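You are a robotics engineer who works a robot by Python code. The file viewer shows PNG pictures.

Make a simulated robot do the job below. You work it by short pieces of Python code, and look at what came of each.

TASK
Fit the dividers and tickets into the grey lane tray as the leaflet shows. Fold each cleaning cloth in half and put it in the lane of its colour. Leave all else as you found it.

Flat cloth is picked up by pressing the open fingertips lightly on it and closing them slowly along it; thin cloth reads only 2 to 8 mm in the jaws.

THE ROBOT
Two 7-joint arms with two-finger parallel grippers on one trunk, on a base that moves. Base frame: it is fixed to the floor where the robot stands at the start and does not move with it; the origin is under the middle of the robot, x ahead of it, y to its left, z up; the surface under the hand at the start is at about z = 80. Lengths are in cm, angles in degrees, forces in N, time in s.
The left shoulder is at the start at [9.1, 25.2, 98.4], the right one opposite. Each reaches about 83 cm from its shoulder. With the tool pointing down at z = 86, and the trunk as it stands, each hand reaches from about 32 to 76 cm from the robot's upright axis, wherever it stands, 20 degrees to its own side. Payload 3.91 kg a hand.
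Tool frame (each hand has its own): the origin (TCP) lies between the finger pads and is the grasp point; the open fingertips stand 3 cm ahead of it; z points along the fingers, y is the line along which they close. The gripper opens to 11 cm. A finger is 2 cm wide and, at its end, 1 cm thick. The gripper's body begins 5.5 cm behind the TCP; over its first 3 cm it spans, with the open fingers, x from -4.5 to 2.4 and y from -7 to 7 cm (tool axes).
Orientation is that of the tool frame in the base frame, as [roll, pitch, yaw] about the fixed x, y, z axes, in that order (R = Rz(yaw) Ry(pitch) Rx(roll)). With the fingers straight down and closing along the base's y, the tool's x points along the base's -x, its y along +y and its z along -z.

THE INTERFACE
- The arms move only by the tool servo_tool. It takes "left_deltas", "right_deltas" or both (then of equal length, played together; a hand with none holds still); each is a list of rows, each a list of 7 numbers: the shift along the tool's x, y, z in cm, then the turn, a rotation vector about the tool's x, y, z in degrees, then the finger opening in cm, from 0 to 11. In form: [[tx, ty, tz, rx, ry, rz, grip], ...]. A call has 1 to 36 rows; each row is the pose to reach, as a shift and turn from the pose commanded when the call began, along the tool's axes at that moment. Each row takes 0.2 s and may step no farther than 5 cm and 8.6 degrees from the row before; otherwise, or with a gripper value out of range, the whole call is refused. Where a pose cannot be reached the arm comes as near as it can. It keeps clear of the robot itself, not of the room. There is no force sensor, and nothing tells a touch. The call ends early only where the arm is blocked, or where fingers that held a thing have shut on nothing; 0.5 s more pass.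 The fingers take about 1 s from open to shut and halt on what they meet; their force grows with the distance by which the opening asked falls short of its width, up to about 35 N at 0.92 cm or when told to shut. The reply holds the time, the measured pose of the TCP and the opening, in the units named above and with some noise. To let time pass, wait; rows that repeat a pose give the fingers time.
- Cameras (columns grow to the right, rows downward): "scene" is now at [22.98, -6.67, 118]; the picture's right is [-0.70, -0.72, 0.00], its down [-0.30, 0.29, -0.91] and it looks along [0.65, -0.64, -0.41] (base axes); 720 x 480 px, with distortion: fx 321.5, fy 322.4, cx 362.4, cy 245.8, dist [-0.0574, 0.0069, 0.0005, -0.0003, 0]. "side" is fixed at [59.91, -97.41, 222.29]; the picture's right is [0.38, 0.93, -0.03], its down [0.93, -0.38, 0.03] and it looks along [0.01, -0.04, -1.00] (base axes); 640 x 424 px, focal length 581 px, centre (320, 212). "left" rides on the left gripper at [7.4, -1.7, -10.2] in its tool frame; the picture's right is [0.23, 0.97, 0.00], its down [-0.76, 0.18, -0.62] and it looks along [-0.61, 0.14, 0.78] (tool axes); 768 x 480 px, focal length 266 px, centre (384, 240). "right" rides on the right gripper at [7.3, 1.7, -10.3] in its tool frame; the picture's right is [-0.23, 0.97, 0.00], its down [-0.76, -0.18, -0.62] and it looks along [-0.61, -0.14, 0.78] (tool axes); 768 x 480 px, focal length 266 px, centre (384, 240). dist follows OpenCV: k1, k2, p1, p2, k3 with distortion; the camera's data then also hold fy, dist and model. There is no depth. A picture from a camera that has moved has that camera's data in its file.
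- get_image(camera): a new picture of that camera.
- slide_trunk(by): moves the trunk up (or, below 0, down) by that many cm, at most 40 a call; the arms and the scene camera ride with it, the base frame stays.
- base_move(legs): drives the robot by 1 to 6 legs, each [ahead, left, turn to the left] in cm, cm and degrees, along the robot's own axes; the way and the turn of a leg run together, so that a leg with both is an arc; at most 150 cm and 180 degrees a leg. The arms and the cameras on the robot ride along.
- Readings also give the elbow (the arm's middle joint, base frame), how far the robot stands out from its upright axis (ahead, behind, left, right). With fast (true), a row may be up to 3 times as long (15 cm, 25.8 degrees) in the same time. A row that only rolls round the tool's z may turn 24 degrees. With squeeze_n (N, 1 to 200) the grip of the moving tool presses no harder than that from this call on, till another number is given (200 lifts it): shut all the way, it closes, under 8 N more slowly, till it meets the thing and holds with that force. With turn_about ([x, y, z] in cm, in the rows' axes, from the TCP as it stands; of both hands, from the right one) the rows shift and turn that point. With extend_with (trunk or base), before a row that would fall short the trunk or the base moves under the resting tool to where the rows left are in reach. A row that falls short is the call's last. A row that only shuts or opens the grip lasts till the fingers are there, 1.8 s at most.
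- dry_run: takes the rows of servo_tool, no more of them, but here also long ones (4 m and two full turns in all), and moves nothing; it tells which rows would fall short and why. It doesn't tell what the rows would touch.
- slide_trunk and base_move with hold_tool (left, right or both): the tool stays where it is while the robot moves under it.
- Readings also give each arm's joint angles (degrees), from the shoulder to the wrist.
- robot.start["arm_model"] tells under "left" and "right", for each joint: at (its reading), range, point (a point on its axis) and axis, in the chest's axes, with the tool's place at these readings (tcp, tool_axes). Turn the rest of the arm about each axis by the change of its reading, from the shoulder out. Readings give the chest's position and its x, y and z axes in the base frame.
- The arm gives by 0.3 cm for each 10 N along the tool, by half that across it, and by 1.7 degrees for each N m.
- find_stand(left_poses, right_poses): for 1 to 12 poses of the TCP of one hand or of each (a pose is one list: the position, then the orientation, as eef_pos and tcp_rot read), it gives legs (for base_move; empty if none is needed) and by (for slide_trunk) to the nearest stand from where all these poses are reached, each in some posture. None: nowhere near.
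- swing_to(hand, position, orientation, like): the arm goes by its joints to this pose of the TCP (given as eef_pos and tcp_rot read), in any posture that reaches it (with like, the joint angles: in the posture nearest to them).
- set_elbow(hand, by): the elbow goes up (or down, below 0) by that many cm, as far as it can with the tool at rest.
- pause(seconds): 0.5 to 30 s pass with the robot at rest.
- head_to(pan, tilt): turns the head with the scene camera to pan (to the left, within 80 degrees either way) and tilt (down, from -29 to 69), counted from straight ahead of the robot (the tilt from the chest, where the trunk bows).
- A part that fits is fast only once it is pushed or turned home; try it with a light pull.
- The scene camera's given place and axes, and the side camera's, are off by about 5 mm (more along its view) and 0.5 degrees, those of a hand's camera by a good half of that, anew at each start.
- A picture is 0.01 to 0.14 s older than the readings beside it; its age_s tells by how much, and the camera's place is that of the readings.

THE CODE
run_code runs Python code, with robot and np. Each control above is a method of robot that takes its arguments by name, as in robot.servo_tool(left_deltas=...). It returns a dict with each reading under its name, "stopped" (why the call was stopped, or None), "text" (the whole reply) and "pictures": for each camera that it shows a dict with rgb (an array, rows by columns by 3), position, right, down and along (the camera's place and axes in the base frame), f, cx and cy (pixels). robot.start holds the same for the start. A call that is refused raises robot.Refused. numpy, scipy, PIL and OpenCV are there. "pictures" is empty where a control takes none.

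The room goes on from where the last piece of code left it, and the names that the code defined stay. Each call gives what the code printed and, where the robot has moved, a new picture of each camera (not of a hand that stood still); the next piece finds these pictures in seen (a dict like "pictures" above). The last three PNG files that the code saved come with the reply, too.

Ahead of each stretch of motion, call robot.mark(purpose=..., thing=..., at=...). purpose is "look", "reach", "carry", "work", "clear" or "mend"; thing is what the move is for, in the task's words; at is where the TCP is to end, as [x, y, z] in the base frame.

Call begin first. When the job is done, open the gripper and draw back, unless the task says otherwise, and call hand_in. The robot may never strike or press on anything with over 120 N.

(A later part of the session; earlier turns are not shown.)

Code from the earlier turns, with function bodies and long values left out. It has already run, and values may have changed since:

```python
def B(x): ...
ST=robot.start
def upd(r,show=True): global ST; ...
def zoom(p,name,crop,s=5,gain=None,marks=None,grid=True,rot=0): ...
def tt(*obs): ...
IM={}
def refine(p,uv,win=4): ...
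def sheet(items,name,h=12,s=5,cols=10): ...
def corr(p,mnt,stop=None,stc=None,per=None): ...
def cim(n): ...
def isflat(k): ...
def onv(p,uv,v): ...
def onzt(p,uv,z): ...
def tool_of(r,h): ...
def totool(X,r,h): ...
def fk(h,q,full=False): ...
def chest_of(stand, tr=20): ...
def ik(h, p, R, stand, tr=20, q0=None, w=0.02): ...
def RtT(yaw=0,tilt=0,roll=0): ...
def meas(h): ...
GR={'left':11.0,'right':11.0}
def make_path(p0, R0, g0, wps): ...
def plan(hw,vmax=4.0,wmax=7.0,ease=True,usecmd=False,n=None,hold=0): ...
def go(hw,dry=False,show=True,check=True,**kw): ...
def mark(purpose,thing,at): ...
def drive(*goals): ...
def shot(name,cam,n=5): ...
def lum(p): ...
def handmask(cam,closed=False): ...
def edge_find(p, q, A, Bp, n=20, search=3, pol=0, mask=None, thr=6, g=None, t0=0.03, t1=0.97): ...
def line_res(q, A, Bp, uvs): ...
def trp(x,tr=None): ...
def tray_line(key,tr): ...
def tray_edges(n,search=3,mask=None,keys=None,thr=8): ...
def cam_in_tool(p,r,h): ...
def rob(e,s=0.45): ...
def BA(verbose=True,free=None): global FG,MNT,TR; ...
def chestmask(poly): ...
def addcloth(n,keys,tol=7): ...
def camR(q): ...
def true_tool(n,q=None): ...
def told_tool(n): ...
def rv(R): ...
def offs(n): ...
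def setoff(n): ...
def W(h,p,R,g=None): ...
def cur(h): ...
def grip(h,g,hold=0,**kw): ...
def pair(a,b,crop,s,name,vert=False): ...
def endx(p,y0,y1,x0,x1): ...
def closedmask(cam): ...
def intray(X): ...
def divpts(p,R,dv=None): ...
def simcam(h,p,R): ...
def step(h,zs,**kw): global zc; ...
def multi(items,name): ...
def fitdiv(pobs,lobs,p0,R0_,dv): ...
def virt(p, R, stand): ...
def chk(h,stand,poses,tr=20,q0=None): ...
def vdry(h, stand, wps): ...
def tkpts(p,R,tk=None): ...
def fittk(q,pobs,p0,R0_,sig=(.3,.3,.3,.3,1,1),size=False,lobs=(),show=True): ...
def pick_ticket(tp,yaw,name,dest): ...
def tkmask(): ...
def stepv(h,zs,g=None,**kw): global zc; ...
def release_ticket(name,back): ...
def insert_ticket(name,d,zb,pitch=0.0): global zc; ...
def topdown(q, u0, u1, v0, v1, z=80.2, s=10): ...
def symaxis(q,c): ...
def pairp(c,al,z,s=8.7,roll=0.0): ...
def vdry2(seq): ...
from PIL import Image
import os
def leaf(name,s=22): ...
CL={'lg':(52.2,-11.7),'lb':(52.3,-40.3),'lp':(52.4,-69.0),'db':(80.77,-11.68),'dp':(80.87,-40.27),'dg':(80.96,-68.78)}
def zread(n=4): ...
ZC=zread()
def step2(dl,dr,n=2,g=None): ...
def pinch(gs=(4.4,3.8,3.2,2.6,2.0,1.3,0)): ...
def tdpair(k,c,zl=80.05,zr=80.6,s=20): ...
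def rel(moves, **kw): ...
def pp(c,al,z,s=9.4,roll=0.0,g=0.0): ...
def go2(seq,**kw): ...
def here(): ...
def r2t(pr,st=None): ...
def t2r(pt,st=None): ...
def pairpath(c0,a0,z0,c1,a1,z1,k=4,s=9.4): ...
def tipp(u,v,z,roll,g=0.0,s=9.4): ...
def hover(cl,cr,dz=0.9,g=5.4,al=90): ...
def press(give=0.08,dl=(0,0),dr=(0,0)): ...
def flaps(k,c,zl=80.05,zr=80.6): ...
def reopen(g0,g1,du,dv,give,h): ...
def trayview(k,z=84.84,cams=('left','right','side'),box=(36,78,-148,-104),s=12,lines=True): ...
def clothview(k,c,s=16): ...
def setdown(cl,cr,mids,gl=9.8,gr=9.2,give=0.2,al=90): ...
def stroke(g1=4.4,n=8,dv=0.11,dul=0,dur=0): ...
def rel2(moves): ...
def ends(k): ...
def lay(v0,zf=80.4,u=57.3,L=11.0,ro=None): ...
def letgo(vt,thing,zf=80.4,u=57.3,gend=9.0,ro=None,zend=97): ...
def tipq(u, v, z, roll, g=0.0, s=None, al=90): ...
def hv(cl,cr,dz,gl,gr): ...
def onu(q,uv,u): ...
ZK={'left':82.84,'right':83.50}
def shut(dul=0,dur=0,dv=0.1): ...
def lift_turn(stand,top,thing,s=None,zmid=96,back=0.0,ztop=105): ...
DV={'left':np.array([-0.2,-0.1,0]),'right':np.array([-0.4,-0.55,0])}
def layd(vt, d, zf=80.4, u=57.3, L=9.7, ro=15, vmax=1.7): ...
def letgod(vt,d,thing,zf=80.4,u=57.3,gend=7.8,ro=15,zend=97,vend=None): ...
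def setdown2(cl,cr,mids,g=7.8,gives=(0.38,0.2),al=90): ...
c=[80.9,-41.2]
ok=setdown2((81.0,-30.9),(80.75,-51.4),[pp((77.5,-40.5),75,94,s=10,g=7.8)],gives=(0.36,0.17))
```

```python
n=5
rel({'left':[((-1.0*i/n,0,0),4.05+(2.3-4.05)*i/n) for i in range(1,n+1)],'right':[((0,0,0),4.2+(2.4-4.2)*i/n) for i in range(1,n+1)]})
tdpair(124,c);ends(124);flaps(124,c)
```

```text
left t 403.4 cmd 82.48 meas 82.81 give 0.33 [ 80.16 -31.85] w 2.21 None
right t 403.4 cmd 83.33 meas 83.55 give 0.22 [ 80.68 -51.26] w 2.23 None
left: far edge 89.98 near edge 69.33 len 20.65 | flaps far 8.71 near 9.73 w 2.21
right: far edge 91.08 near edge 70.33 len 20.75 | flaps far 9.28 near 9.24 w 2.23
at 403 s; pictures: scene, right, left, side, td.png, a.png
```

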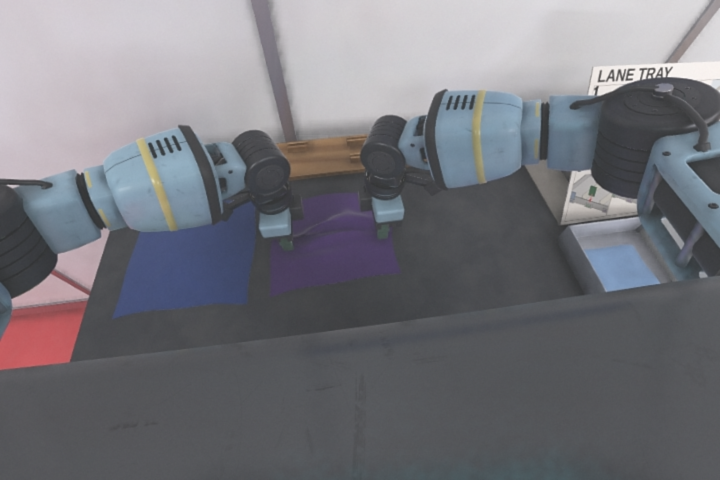

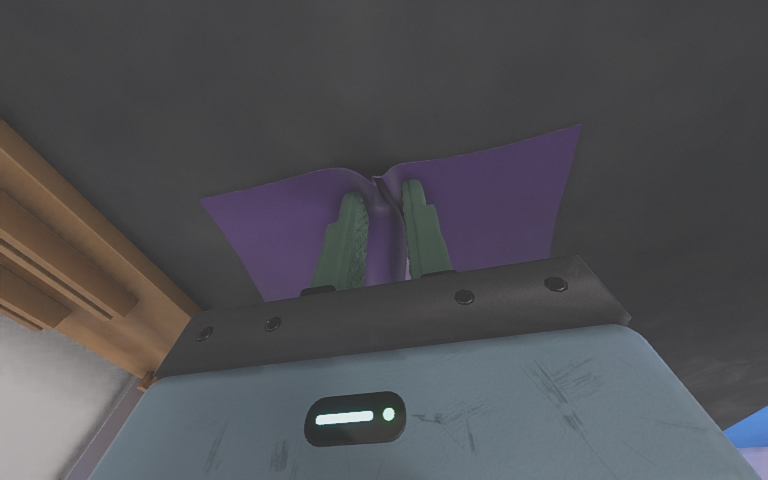

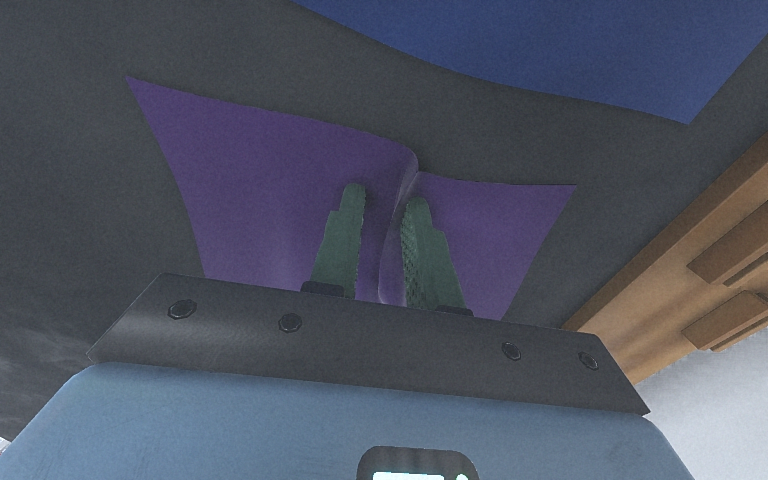

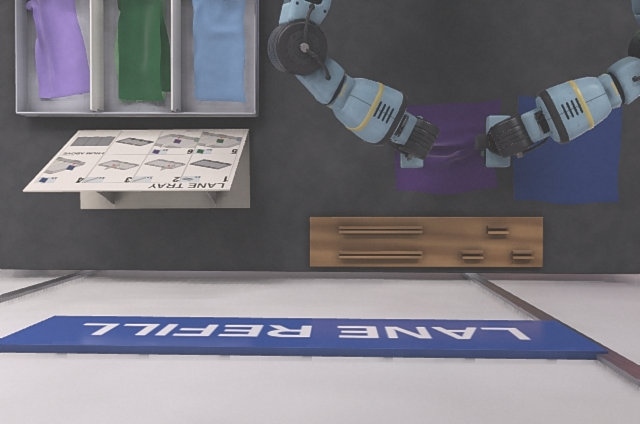

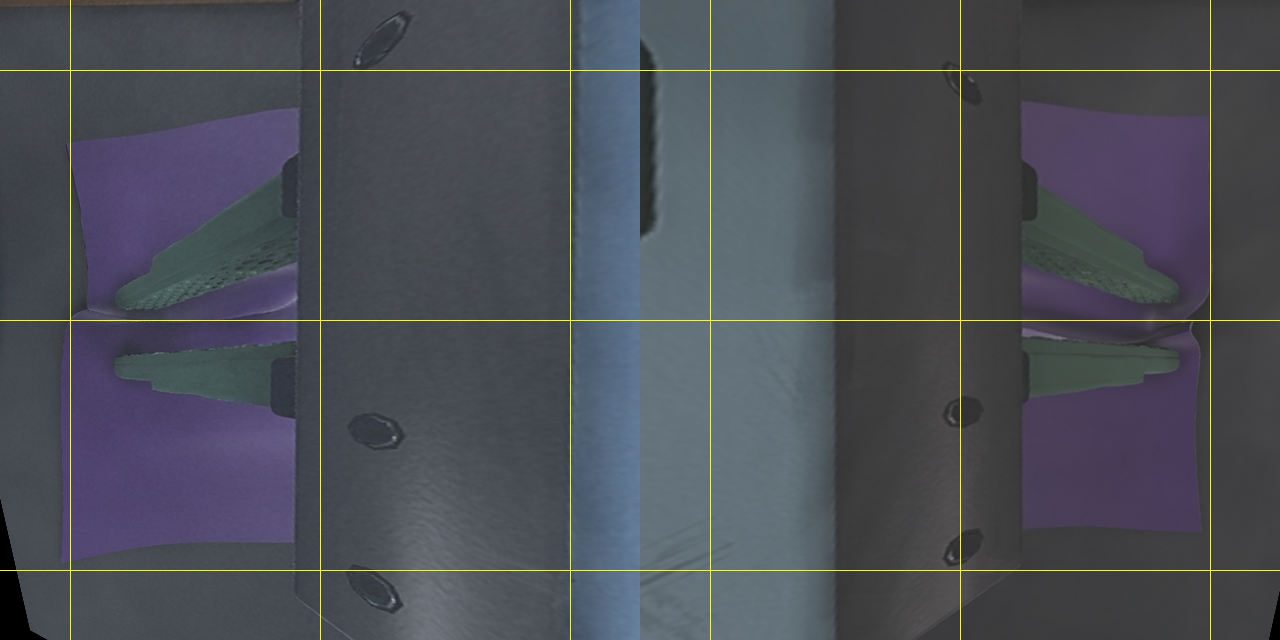

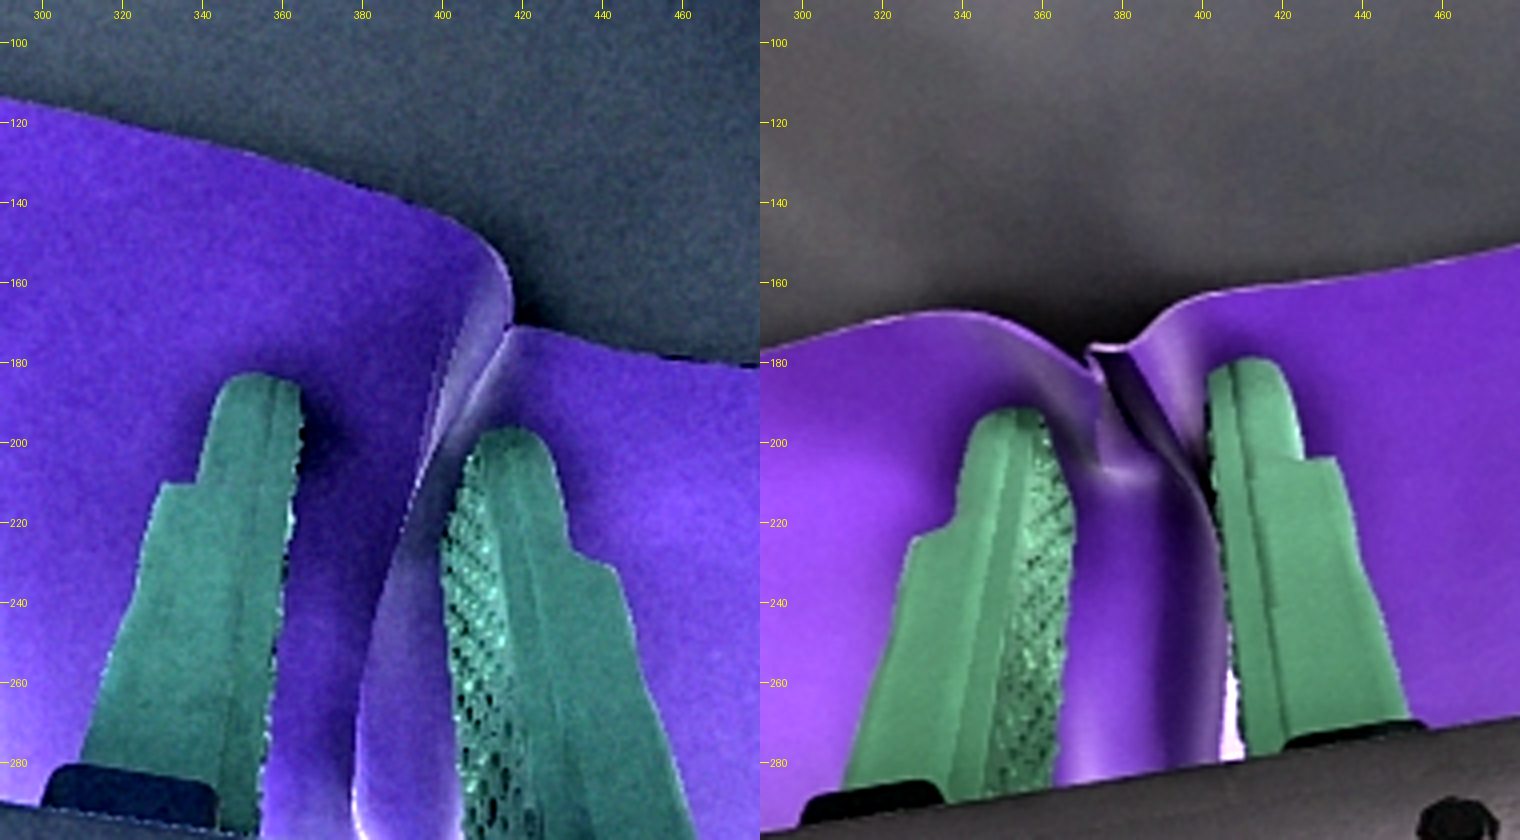

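```python
gs=[1.8,1.3,0,0];fs=[0.25,0.5,1,1]
rel({'left':[((-1.05*f,0,0),g) for f,g in zip(fs,gs)],'right':[((0.25*f,0,0),g) for f,g in zip(fs,gs)]})
tdpair(125,c);ends(125);flaps(125,c)
```

```text
left t 404.4 cmd 82.48 meas 82.83 give 0.35 [ 79.07 -32.01] w 0.38 None
right t 404.4 cmd 83.33 meas 83.56 give 0.23 [ 80.85 -51.22] w 0.32 None
left: far edge 87.98 near edge 69.83 len 18.15 | flaps far 8.71 near 9.06 w 0.38
right: far edge 89.88 near edge 71.48 len 18.40 | flaps far 8.86 near 9.22 w 0.32
at 404 s; pictures: scene, right, left, side, td.png, a.png
```

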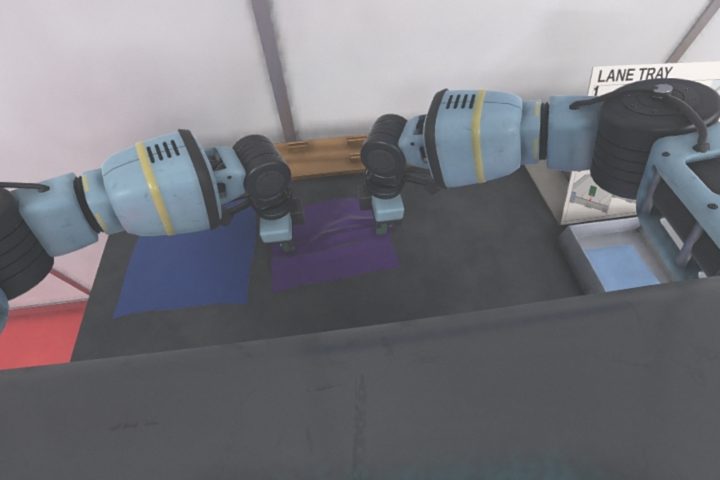

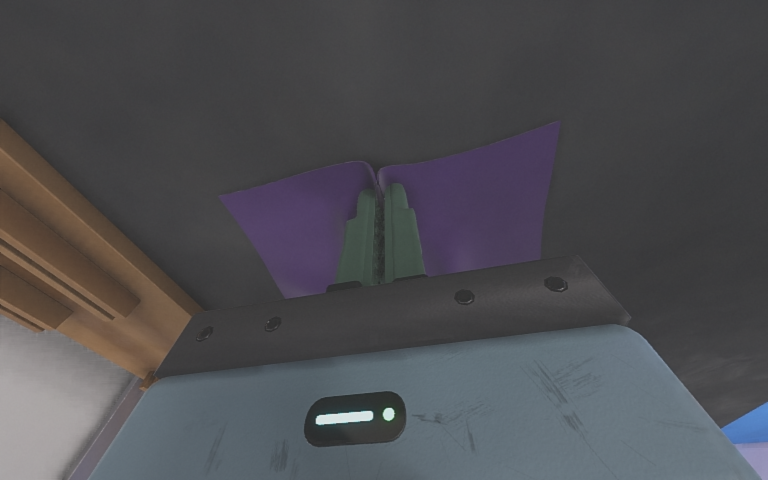

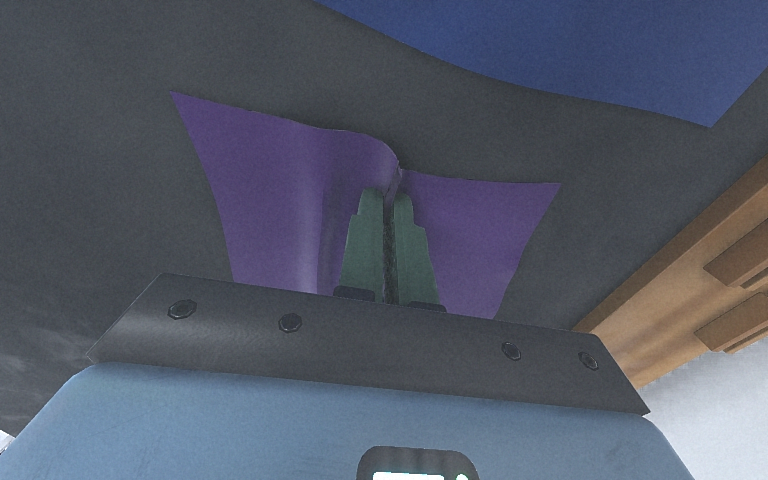

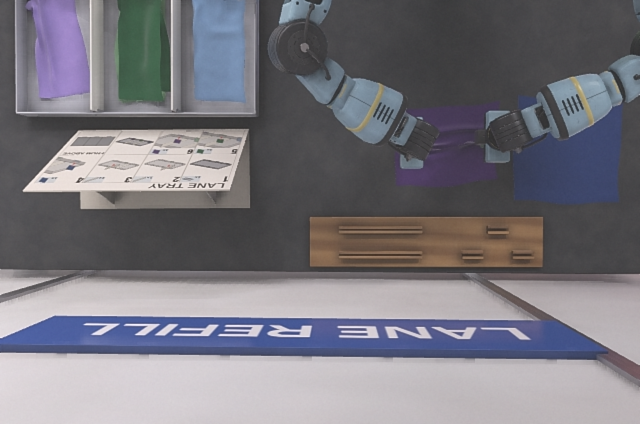

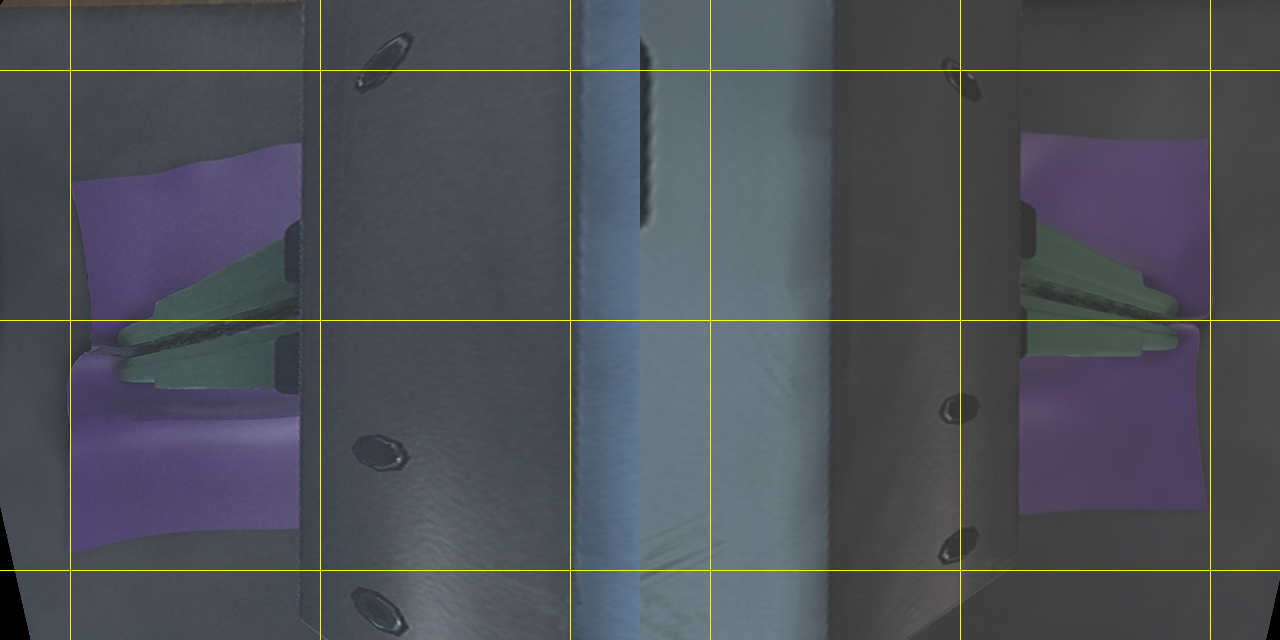

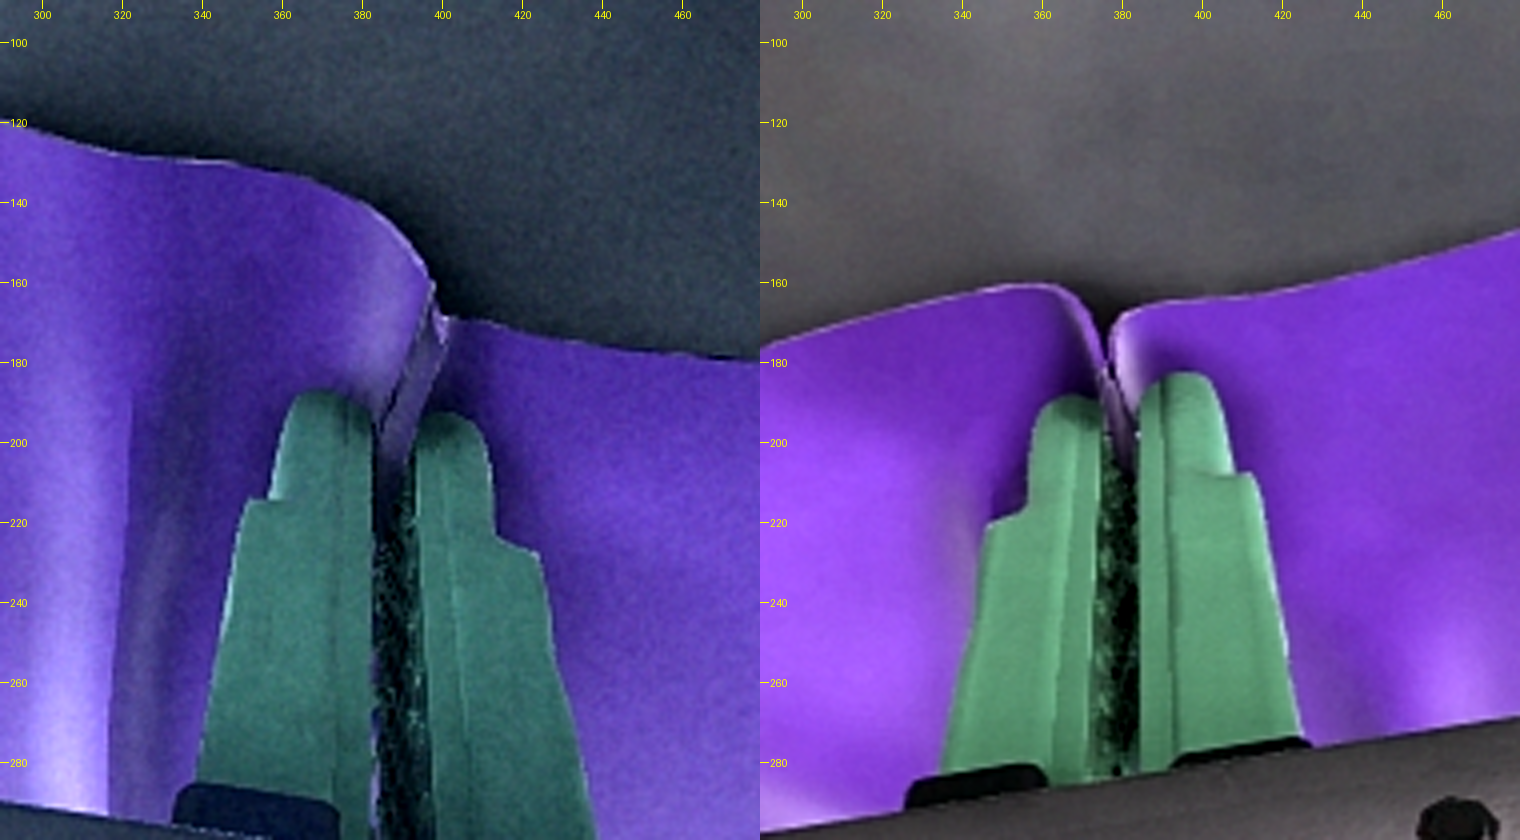

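```python
stand=(25,-108,-45);top=(57.3,-128.5)
s_=lift_turn(stand,top,'dark purple cleaning cloth',s=9.7,zmid=96,back=2.0,ztop=105)
if s_: SP=s_
print(ST['left_width'],ST['right_width'])
shot('L126','left',4);shot('R126','right',4)
zoom(IM['L126'][0],'/tmp/a.png',(290,60,480,300),4,'auto');zoom(IM['R126'][0],'/tmp/b.png',(290,60,480,300),4,'auto')
Image.fromarray(np.hstack([np.array(Image.open('/tmp/a.png')),np.array(Image.open('/tmp/b.png'))])).save('/tmp/a.png');os.remove('/tmp/b.png')
zoom(IM['R118'][0],'/tmp/r.png',(40,70,330,320),4,'auto')
```

```text
19 every row is in reach
t 408.6 stopped None base uvh [ 28.37 -41.05  -0.1 ] chest [ 31.66 -40.99 119.26] out [50.0, 28.0, 50.0, 34.0] trunk [-44.4, 7.1]
  left [ 72.55 -25.82 104.58] z [-0.01 -0.01 -1.  ] y [ 0.71 -0.71 -0.  ] w 0.36 q [114.7, 39.2, -84.9, 112.4, 95.6, -95.4, -61.1] elb [ 61.33   2.78 120.31]
  right [ 58.78 -39.46 104.93] z [ 0.01 -0.01 -1.  ] y [-0.7   0.71 -0.01] w 0.32 q [133.3, 9.6, -97.9, 120.2, 106.4, -76.5, 62.2] elb [ 64.52 -68.9  130.49]
   left 19 rows; err [-0.03  0.11 -0.22] [-0.35  0.5   0.1 ]
   right 19 rows; err [-0.06  0.16 -0.45] [-0.29 -0.71 -0.2 ]
0.36 0.32
at 409 s; pictures: scene, right, left, side, a.png, r.png
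```

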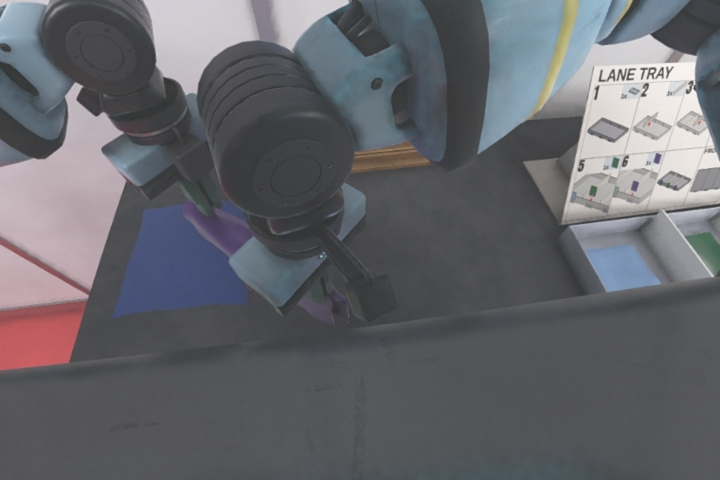

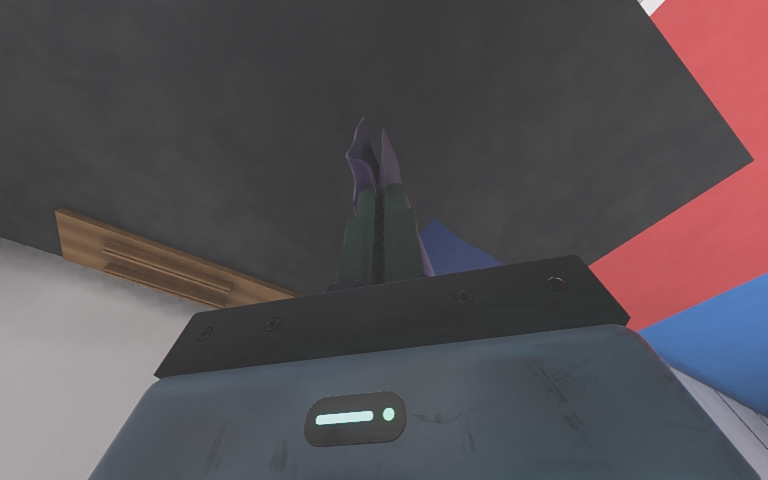

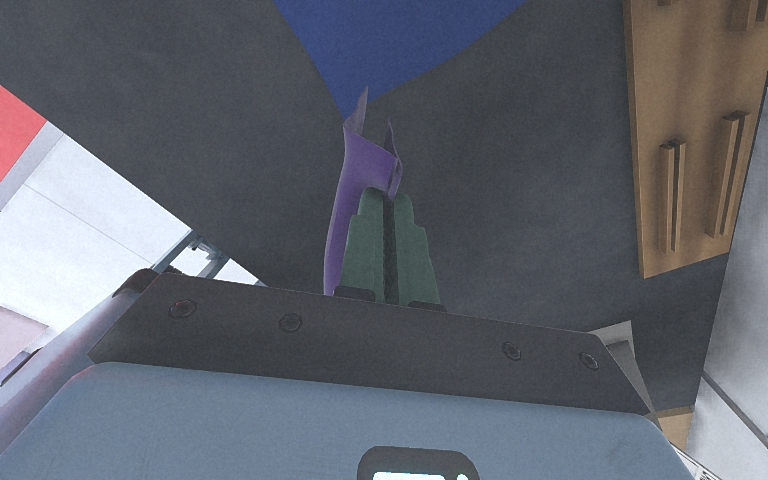

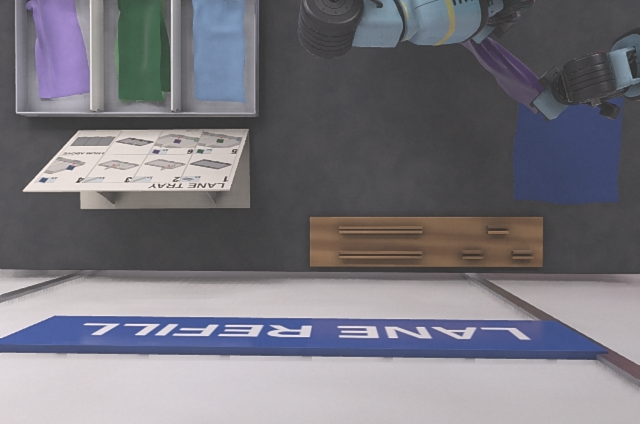

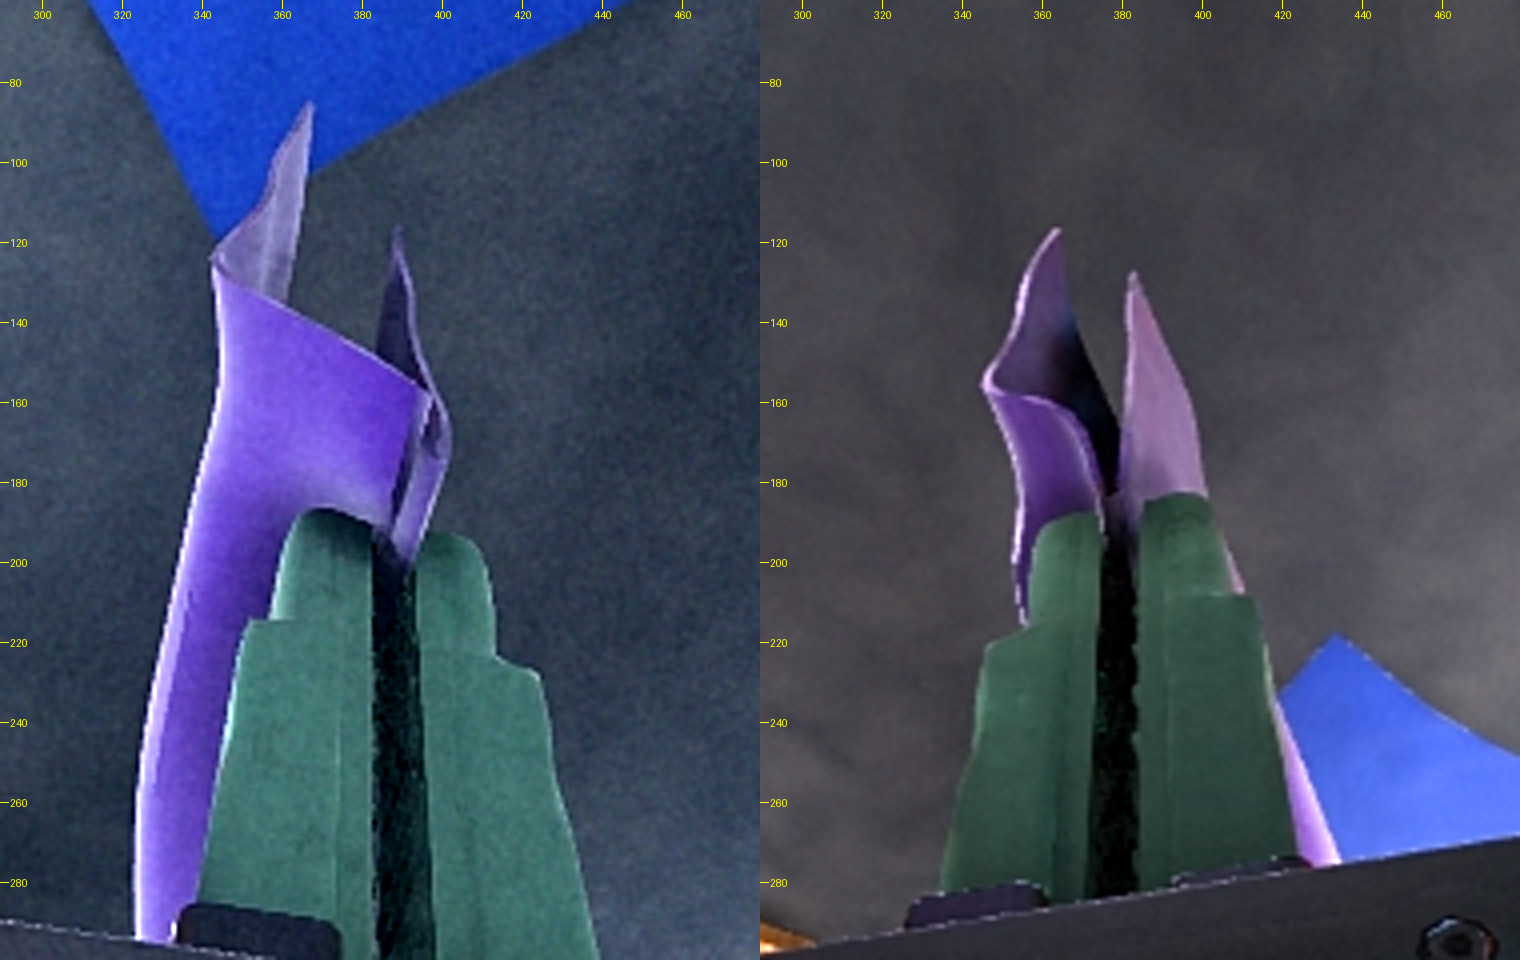

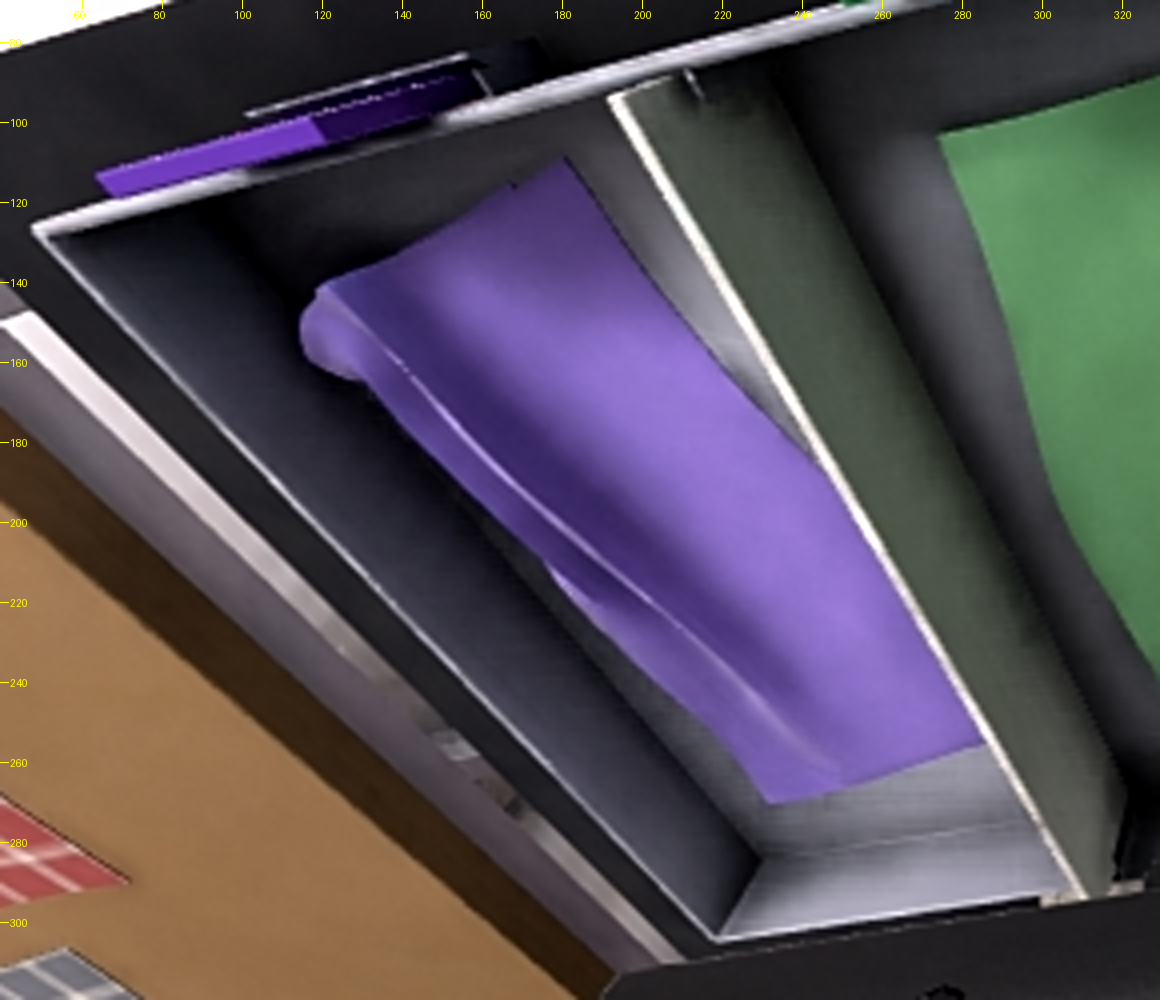

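```python
mark('carry','dark purple cleaning cloth',[57.3,-128.5,105])
drive(stand)
trayview(127,box=(36,78,-150,-106))
print(meas('left')[0],meas('right')[0])
```

```text
t 415.7 stopped None base uvh [  24.78 -108.08  -45.8 ] chest [  27.02 -109.96  119.25] out [50.0, 28.0, 50.0, 34.0] trunk [-44.4, 7.0]
  left [  66.48 -128.63  104.55] z [-0.01  0.   -1.  ] y [-0.01 -1.   -0.  ] w 0.36 q [114.7, 39.1, -84.9, 112.3, 95.6, -95.4, -61.1] elb [  79.03 -100.55  120.31]
  right [  47.1  -128.3   104.92] z [ 0.   -0.01 -1.  ] y [ 0.02  1.   -0.01] w 0.32 q [133.3, 9.6, -97.9, 120.1, 106.4, -76.5, 62.1] elb [  29.98 -152.92  130.51]
[  66.48 -128.63  104.55] [  47.1  -128.3   104.92]
at 417 s; pictures: scene, right, left, side, td.png
```

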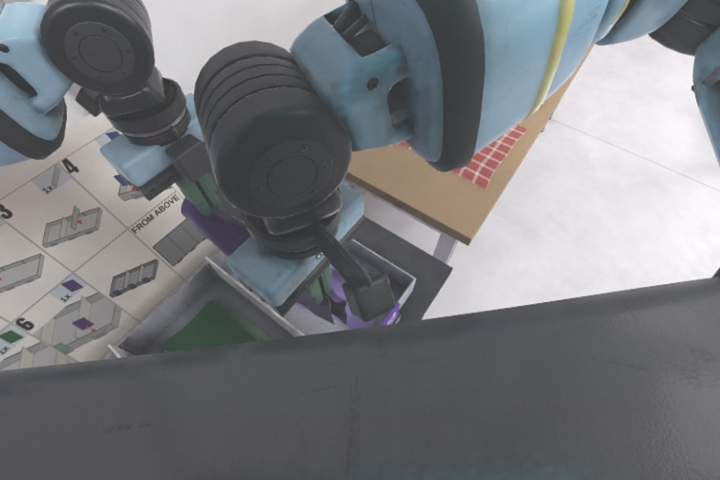

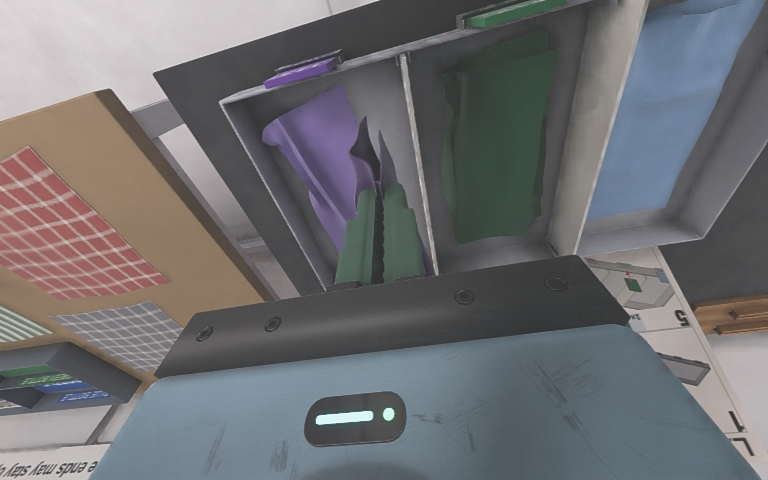

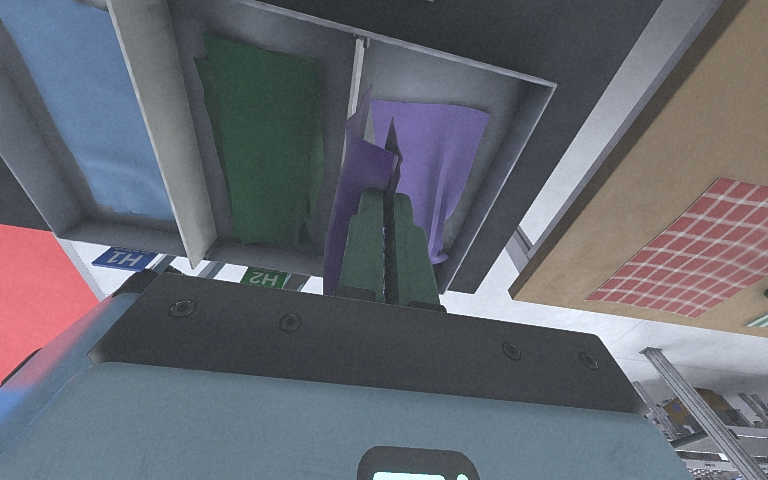

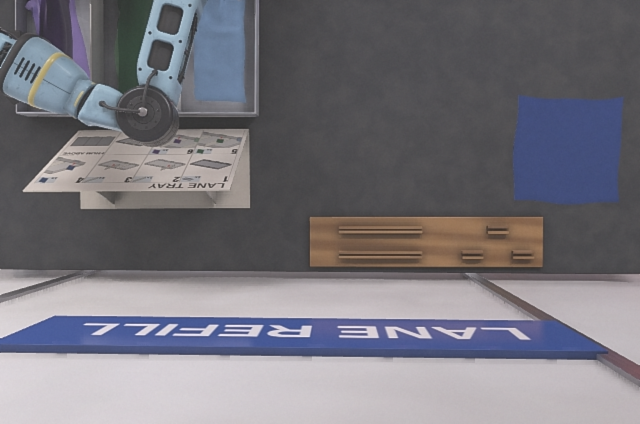

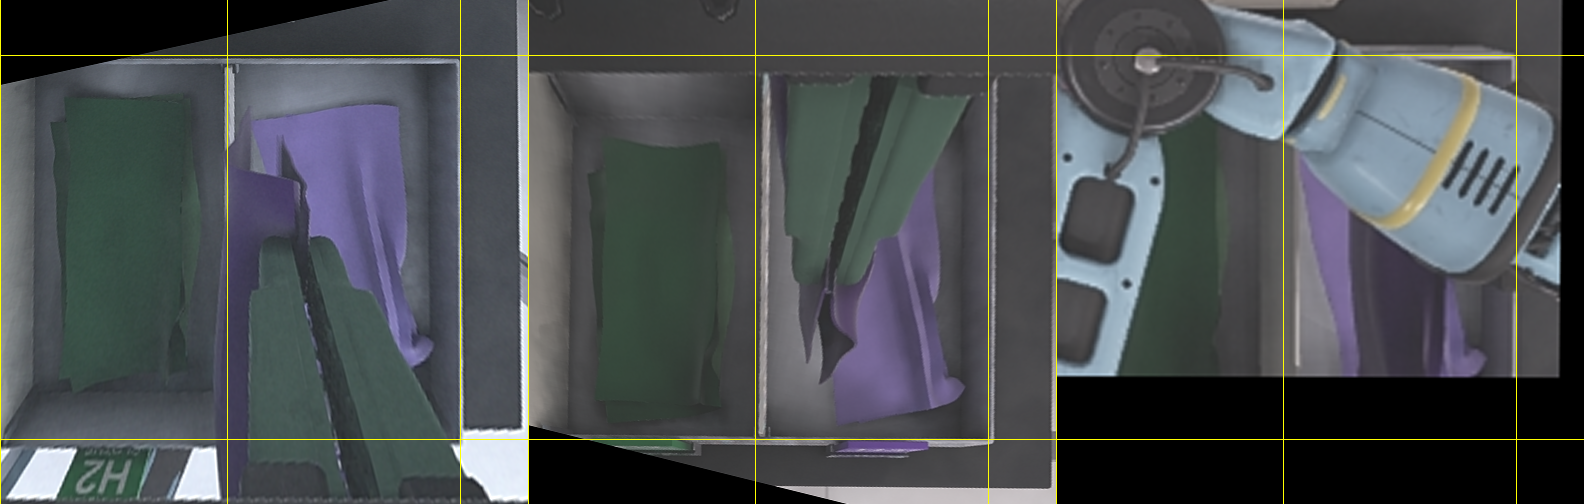

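```python
DV['left']=np.array([-0.45,0.0,0]);DV['right']=np.array([-0.25,-0.45,0]);SP=9.6
mark('carry','dark purple cleaning cloth',[57.2,-138.8,85])
layd(-138.0,-1,zf=81.1,u=57.2,L=9.6,ro=18)
trayview(128,z=81.2,box=(36,78,-150,-106))
```

```text
18 every row is in reach
t 421.3 stopped None base uvh [  24.78 -108.08  -45.8 ] chest [  27.03 -109.93  119.21] out [61.0, 28.0, 35.0, 44.0] trunk [-44.4, 7.0]
  left [  66.3  -138.81   84.76] z [-0.    0.31 -0.95] y [ 0.   -0.95 -0.31] w 0.36 q [98.4, 9.7, -97.2, 66.4, 86.1, -93.7, -75.9] elb [  70.86 -115.11  110.51]
  right [  47.41 -139.3    85.33] z [ 0.    0.31 -0.95] y [-0.    0.95  0.31] w 0.32 q [109.0, 26.2, -113.6, 106.3, 96.9, -57.1, 28.8] elb [  23.1  -159.56  115.91]
   left 18 rows; err [-0.05  0.03  0.02] [-0.1  0.1  0.1]
   right 18 rows; err [ 0.06 -0.01  0.01] [-0.2 -0.3 -0. ]
at 421 s; pictures: scene, right, left, side, td.png
```

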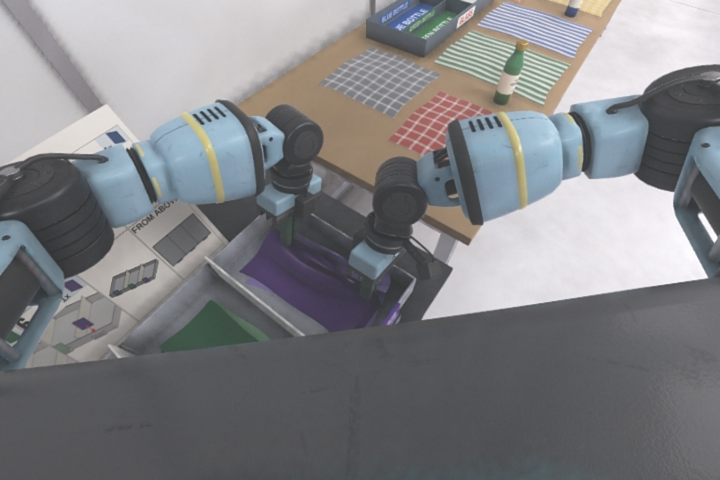

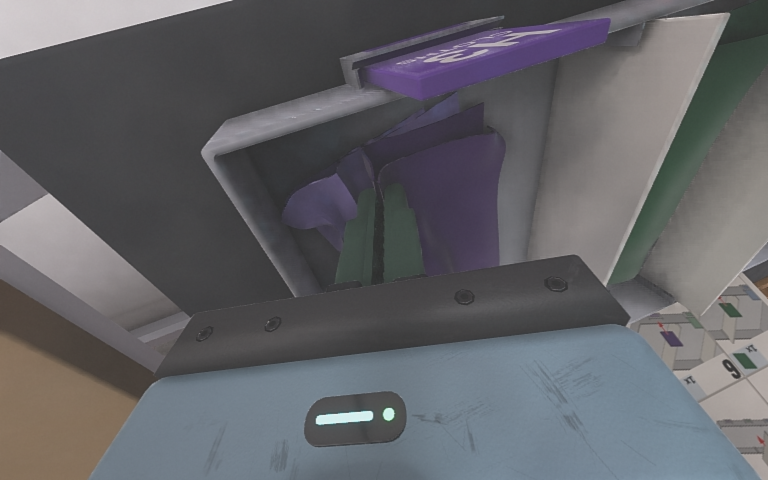

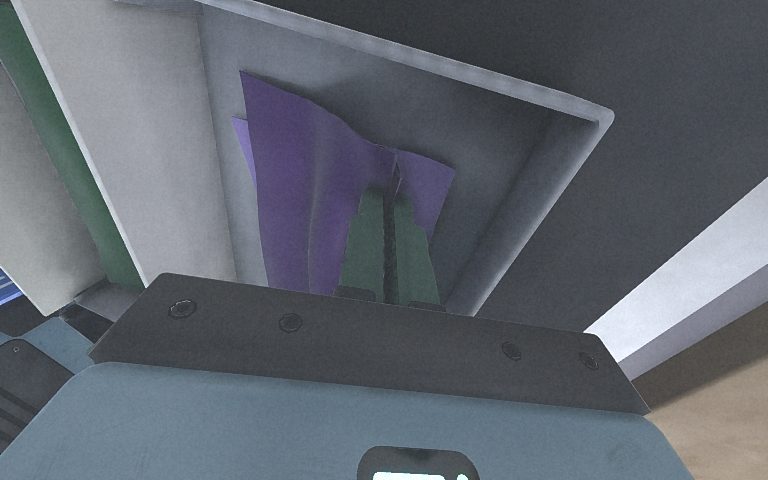

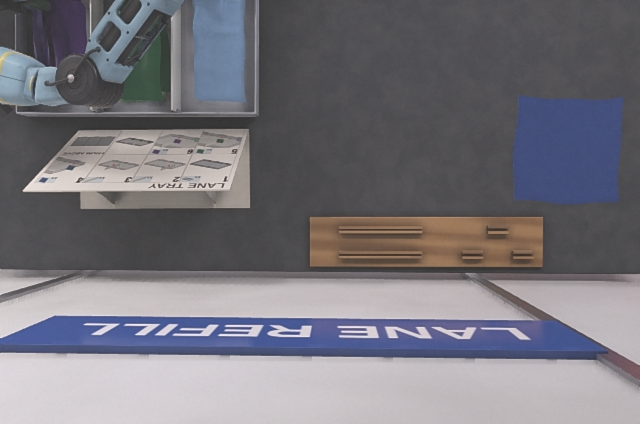

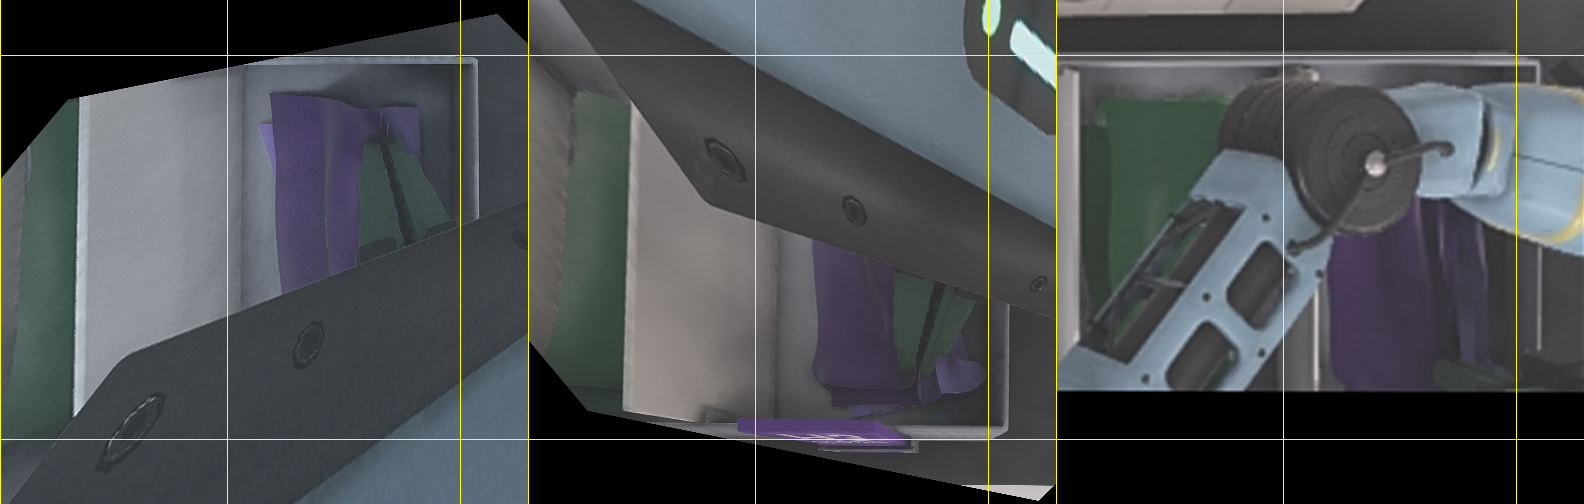

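```python
zoom(IM['R128'][0],'/tmp/r.png',(270,70,550,290),4,'auto');zoom(IM['L128'][0],'/tmp/l.png',(210,50,490,300),4,'auto')
shot('C128','scene',5);zoom(IM['C128'][0],'/tmp/c.png',(220,200,430,345),6,'auto')
```

```text
at 421 s; pictures: r.png, l.png, c.png
```

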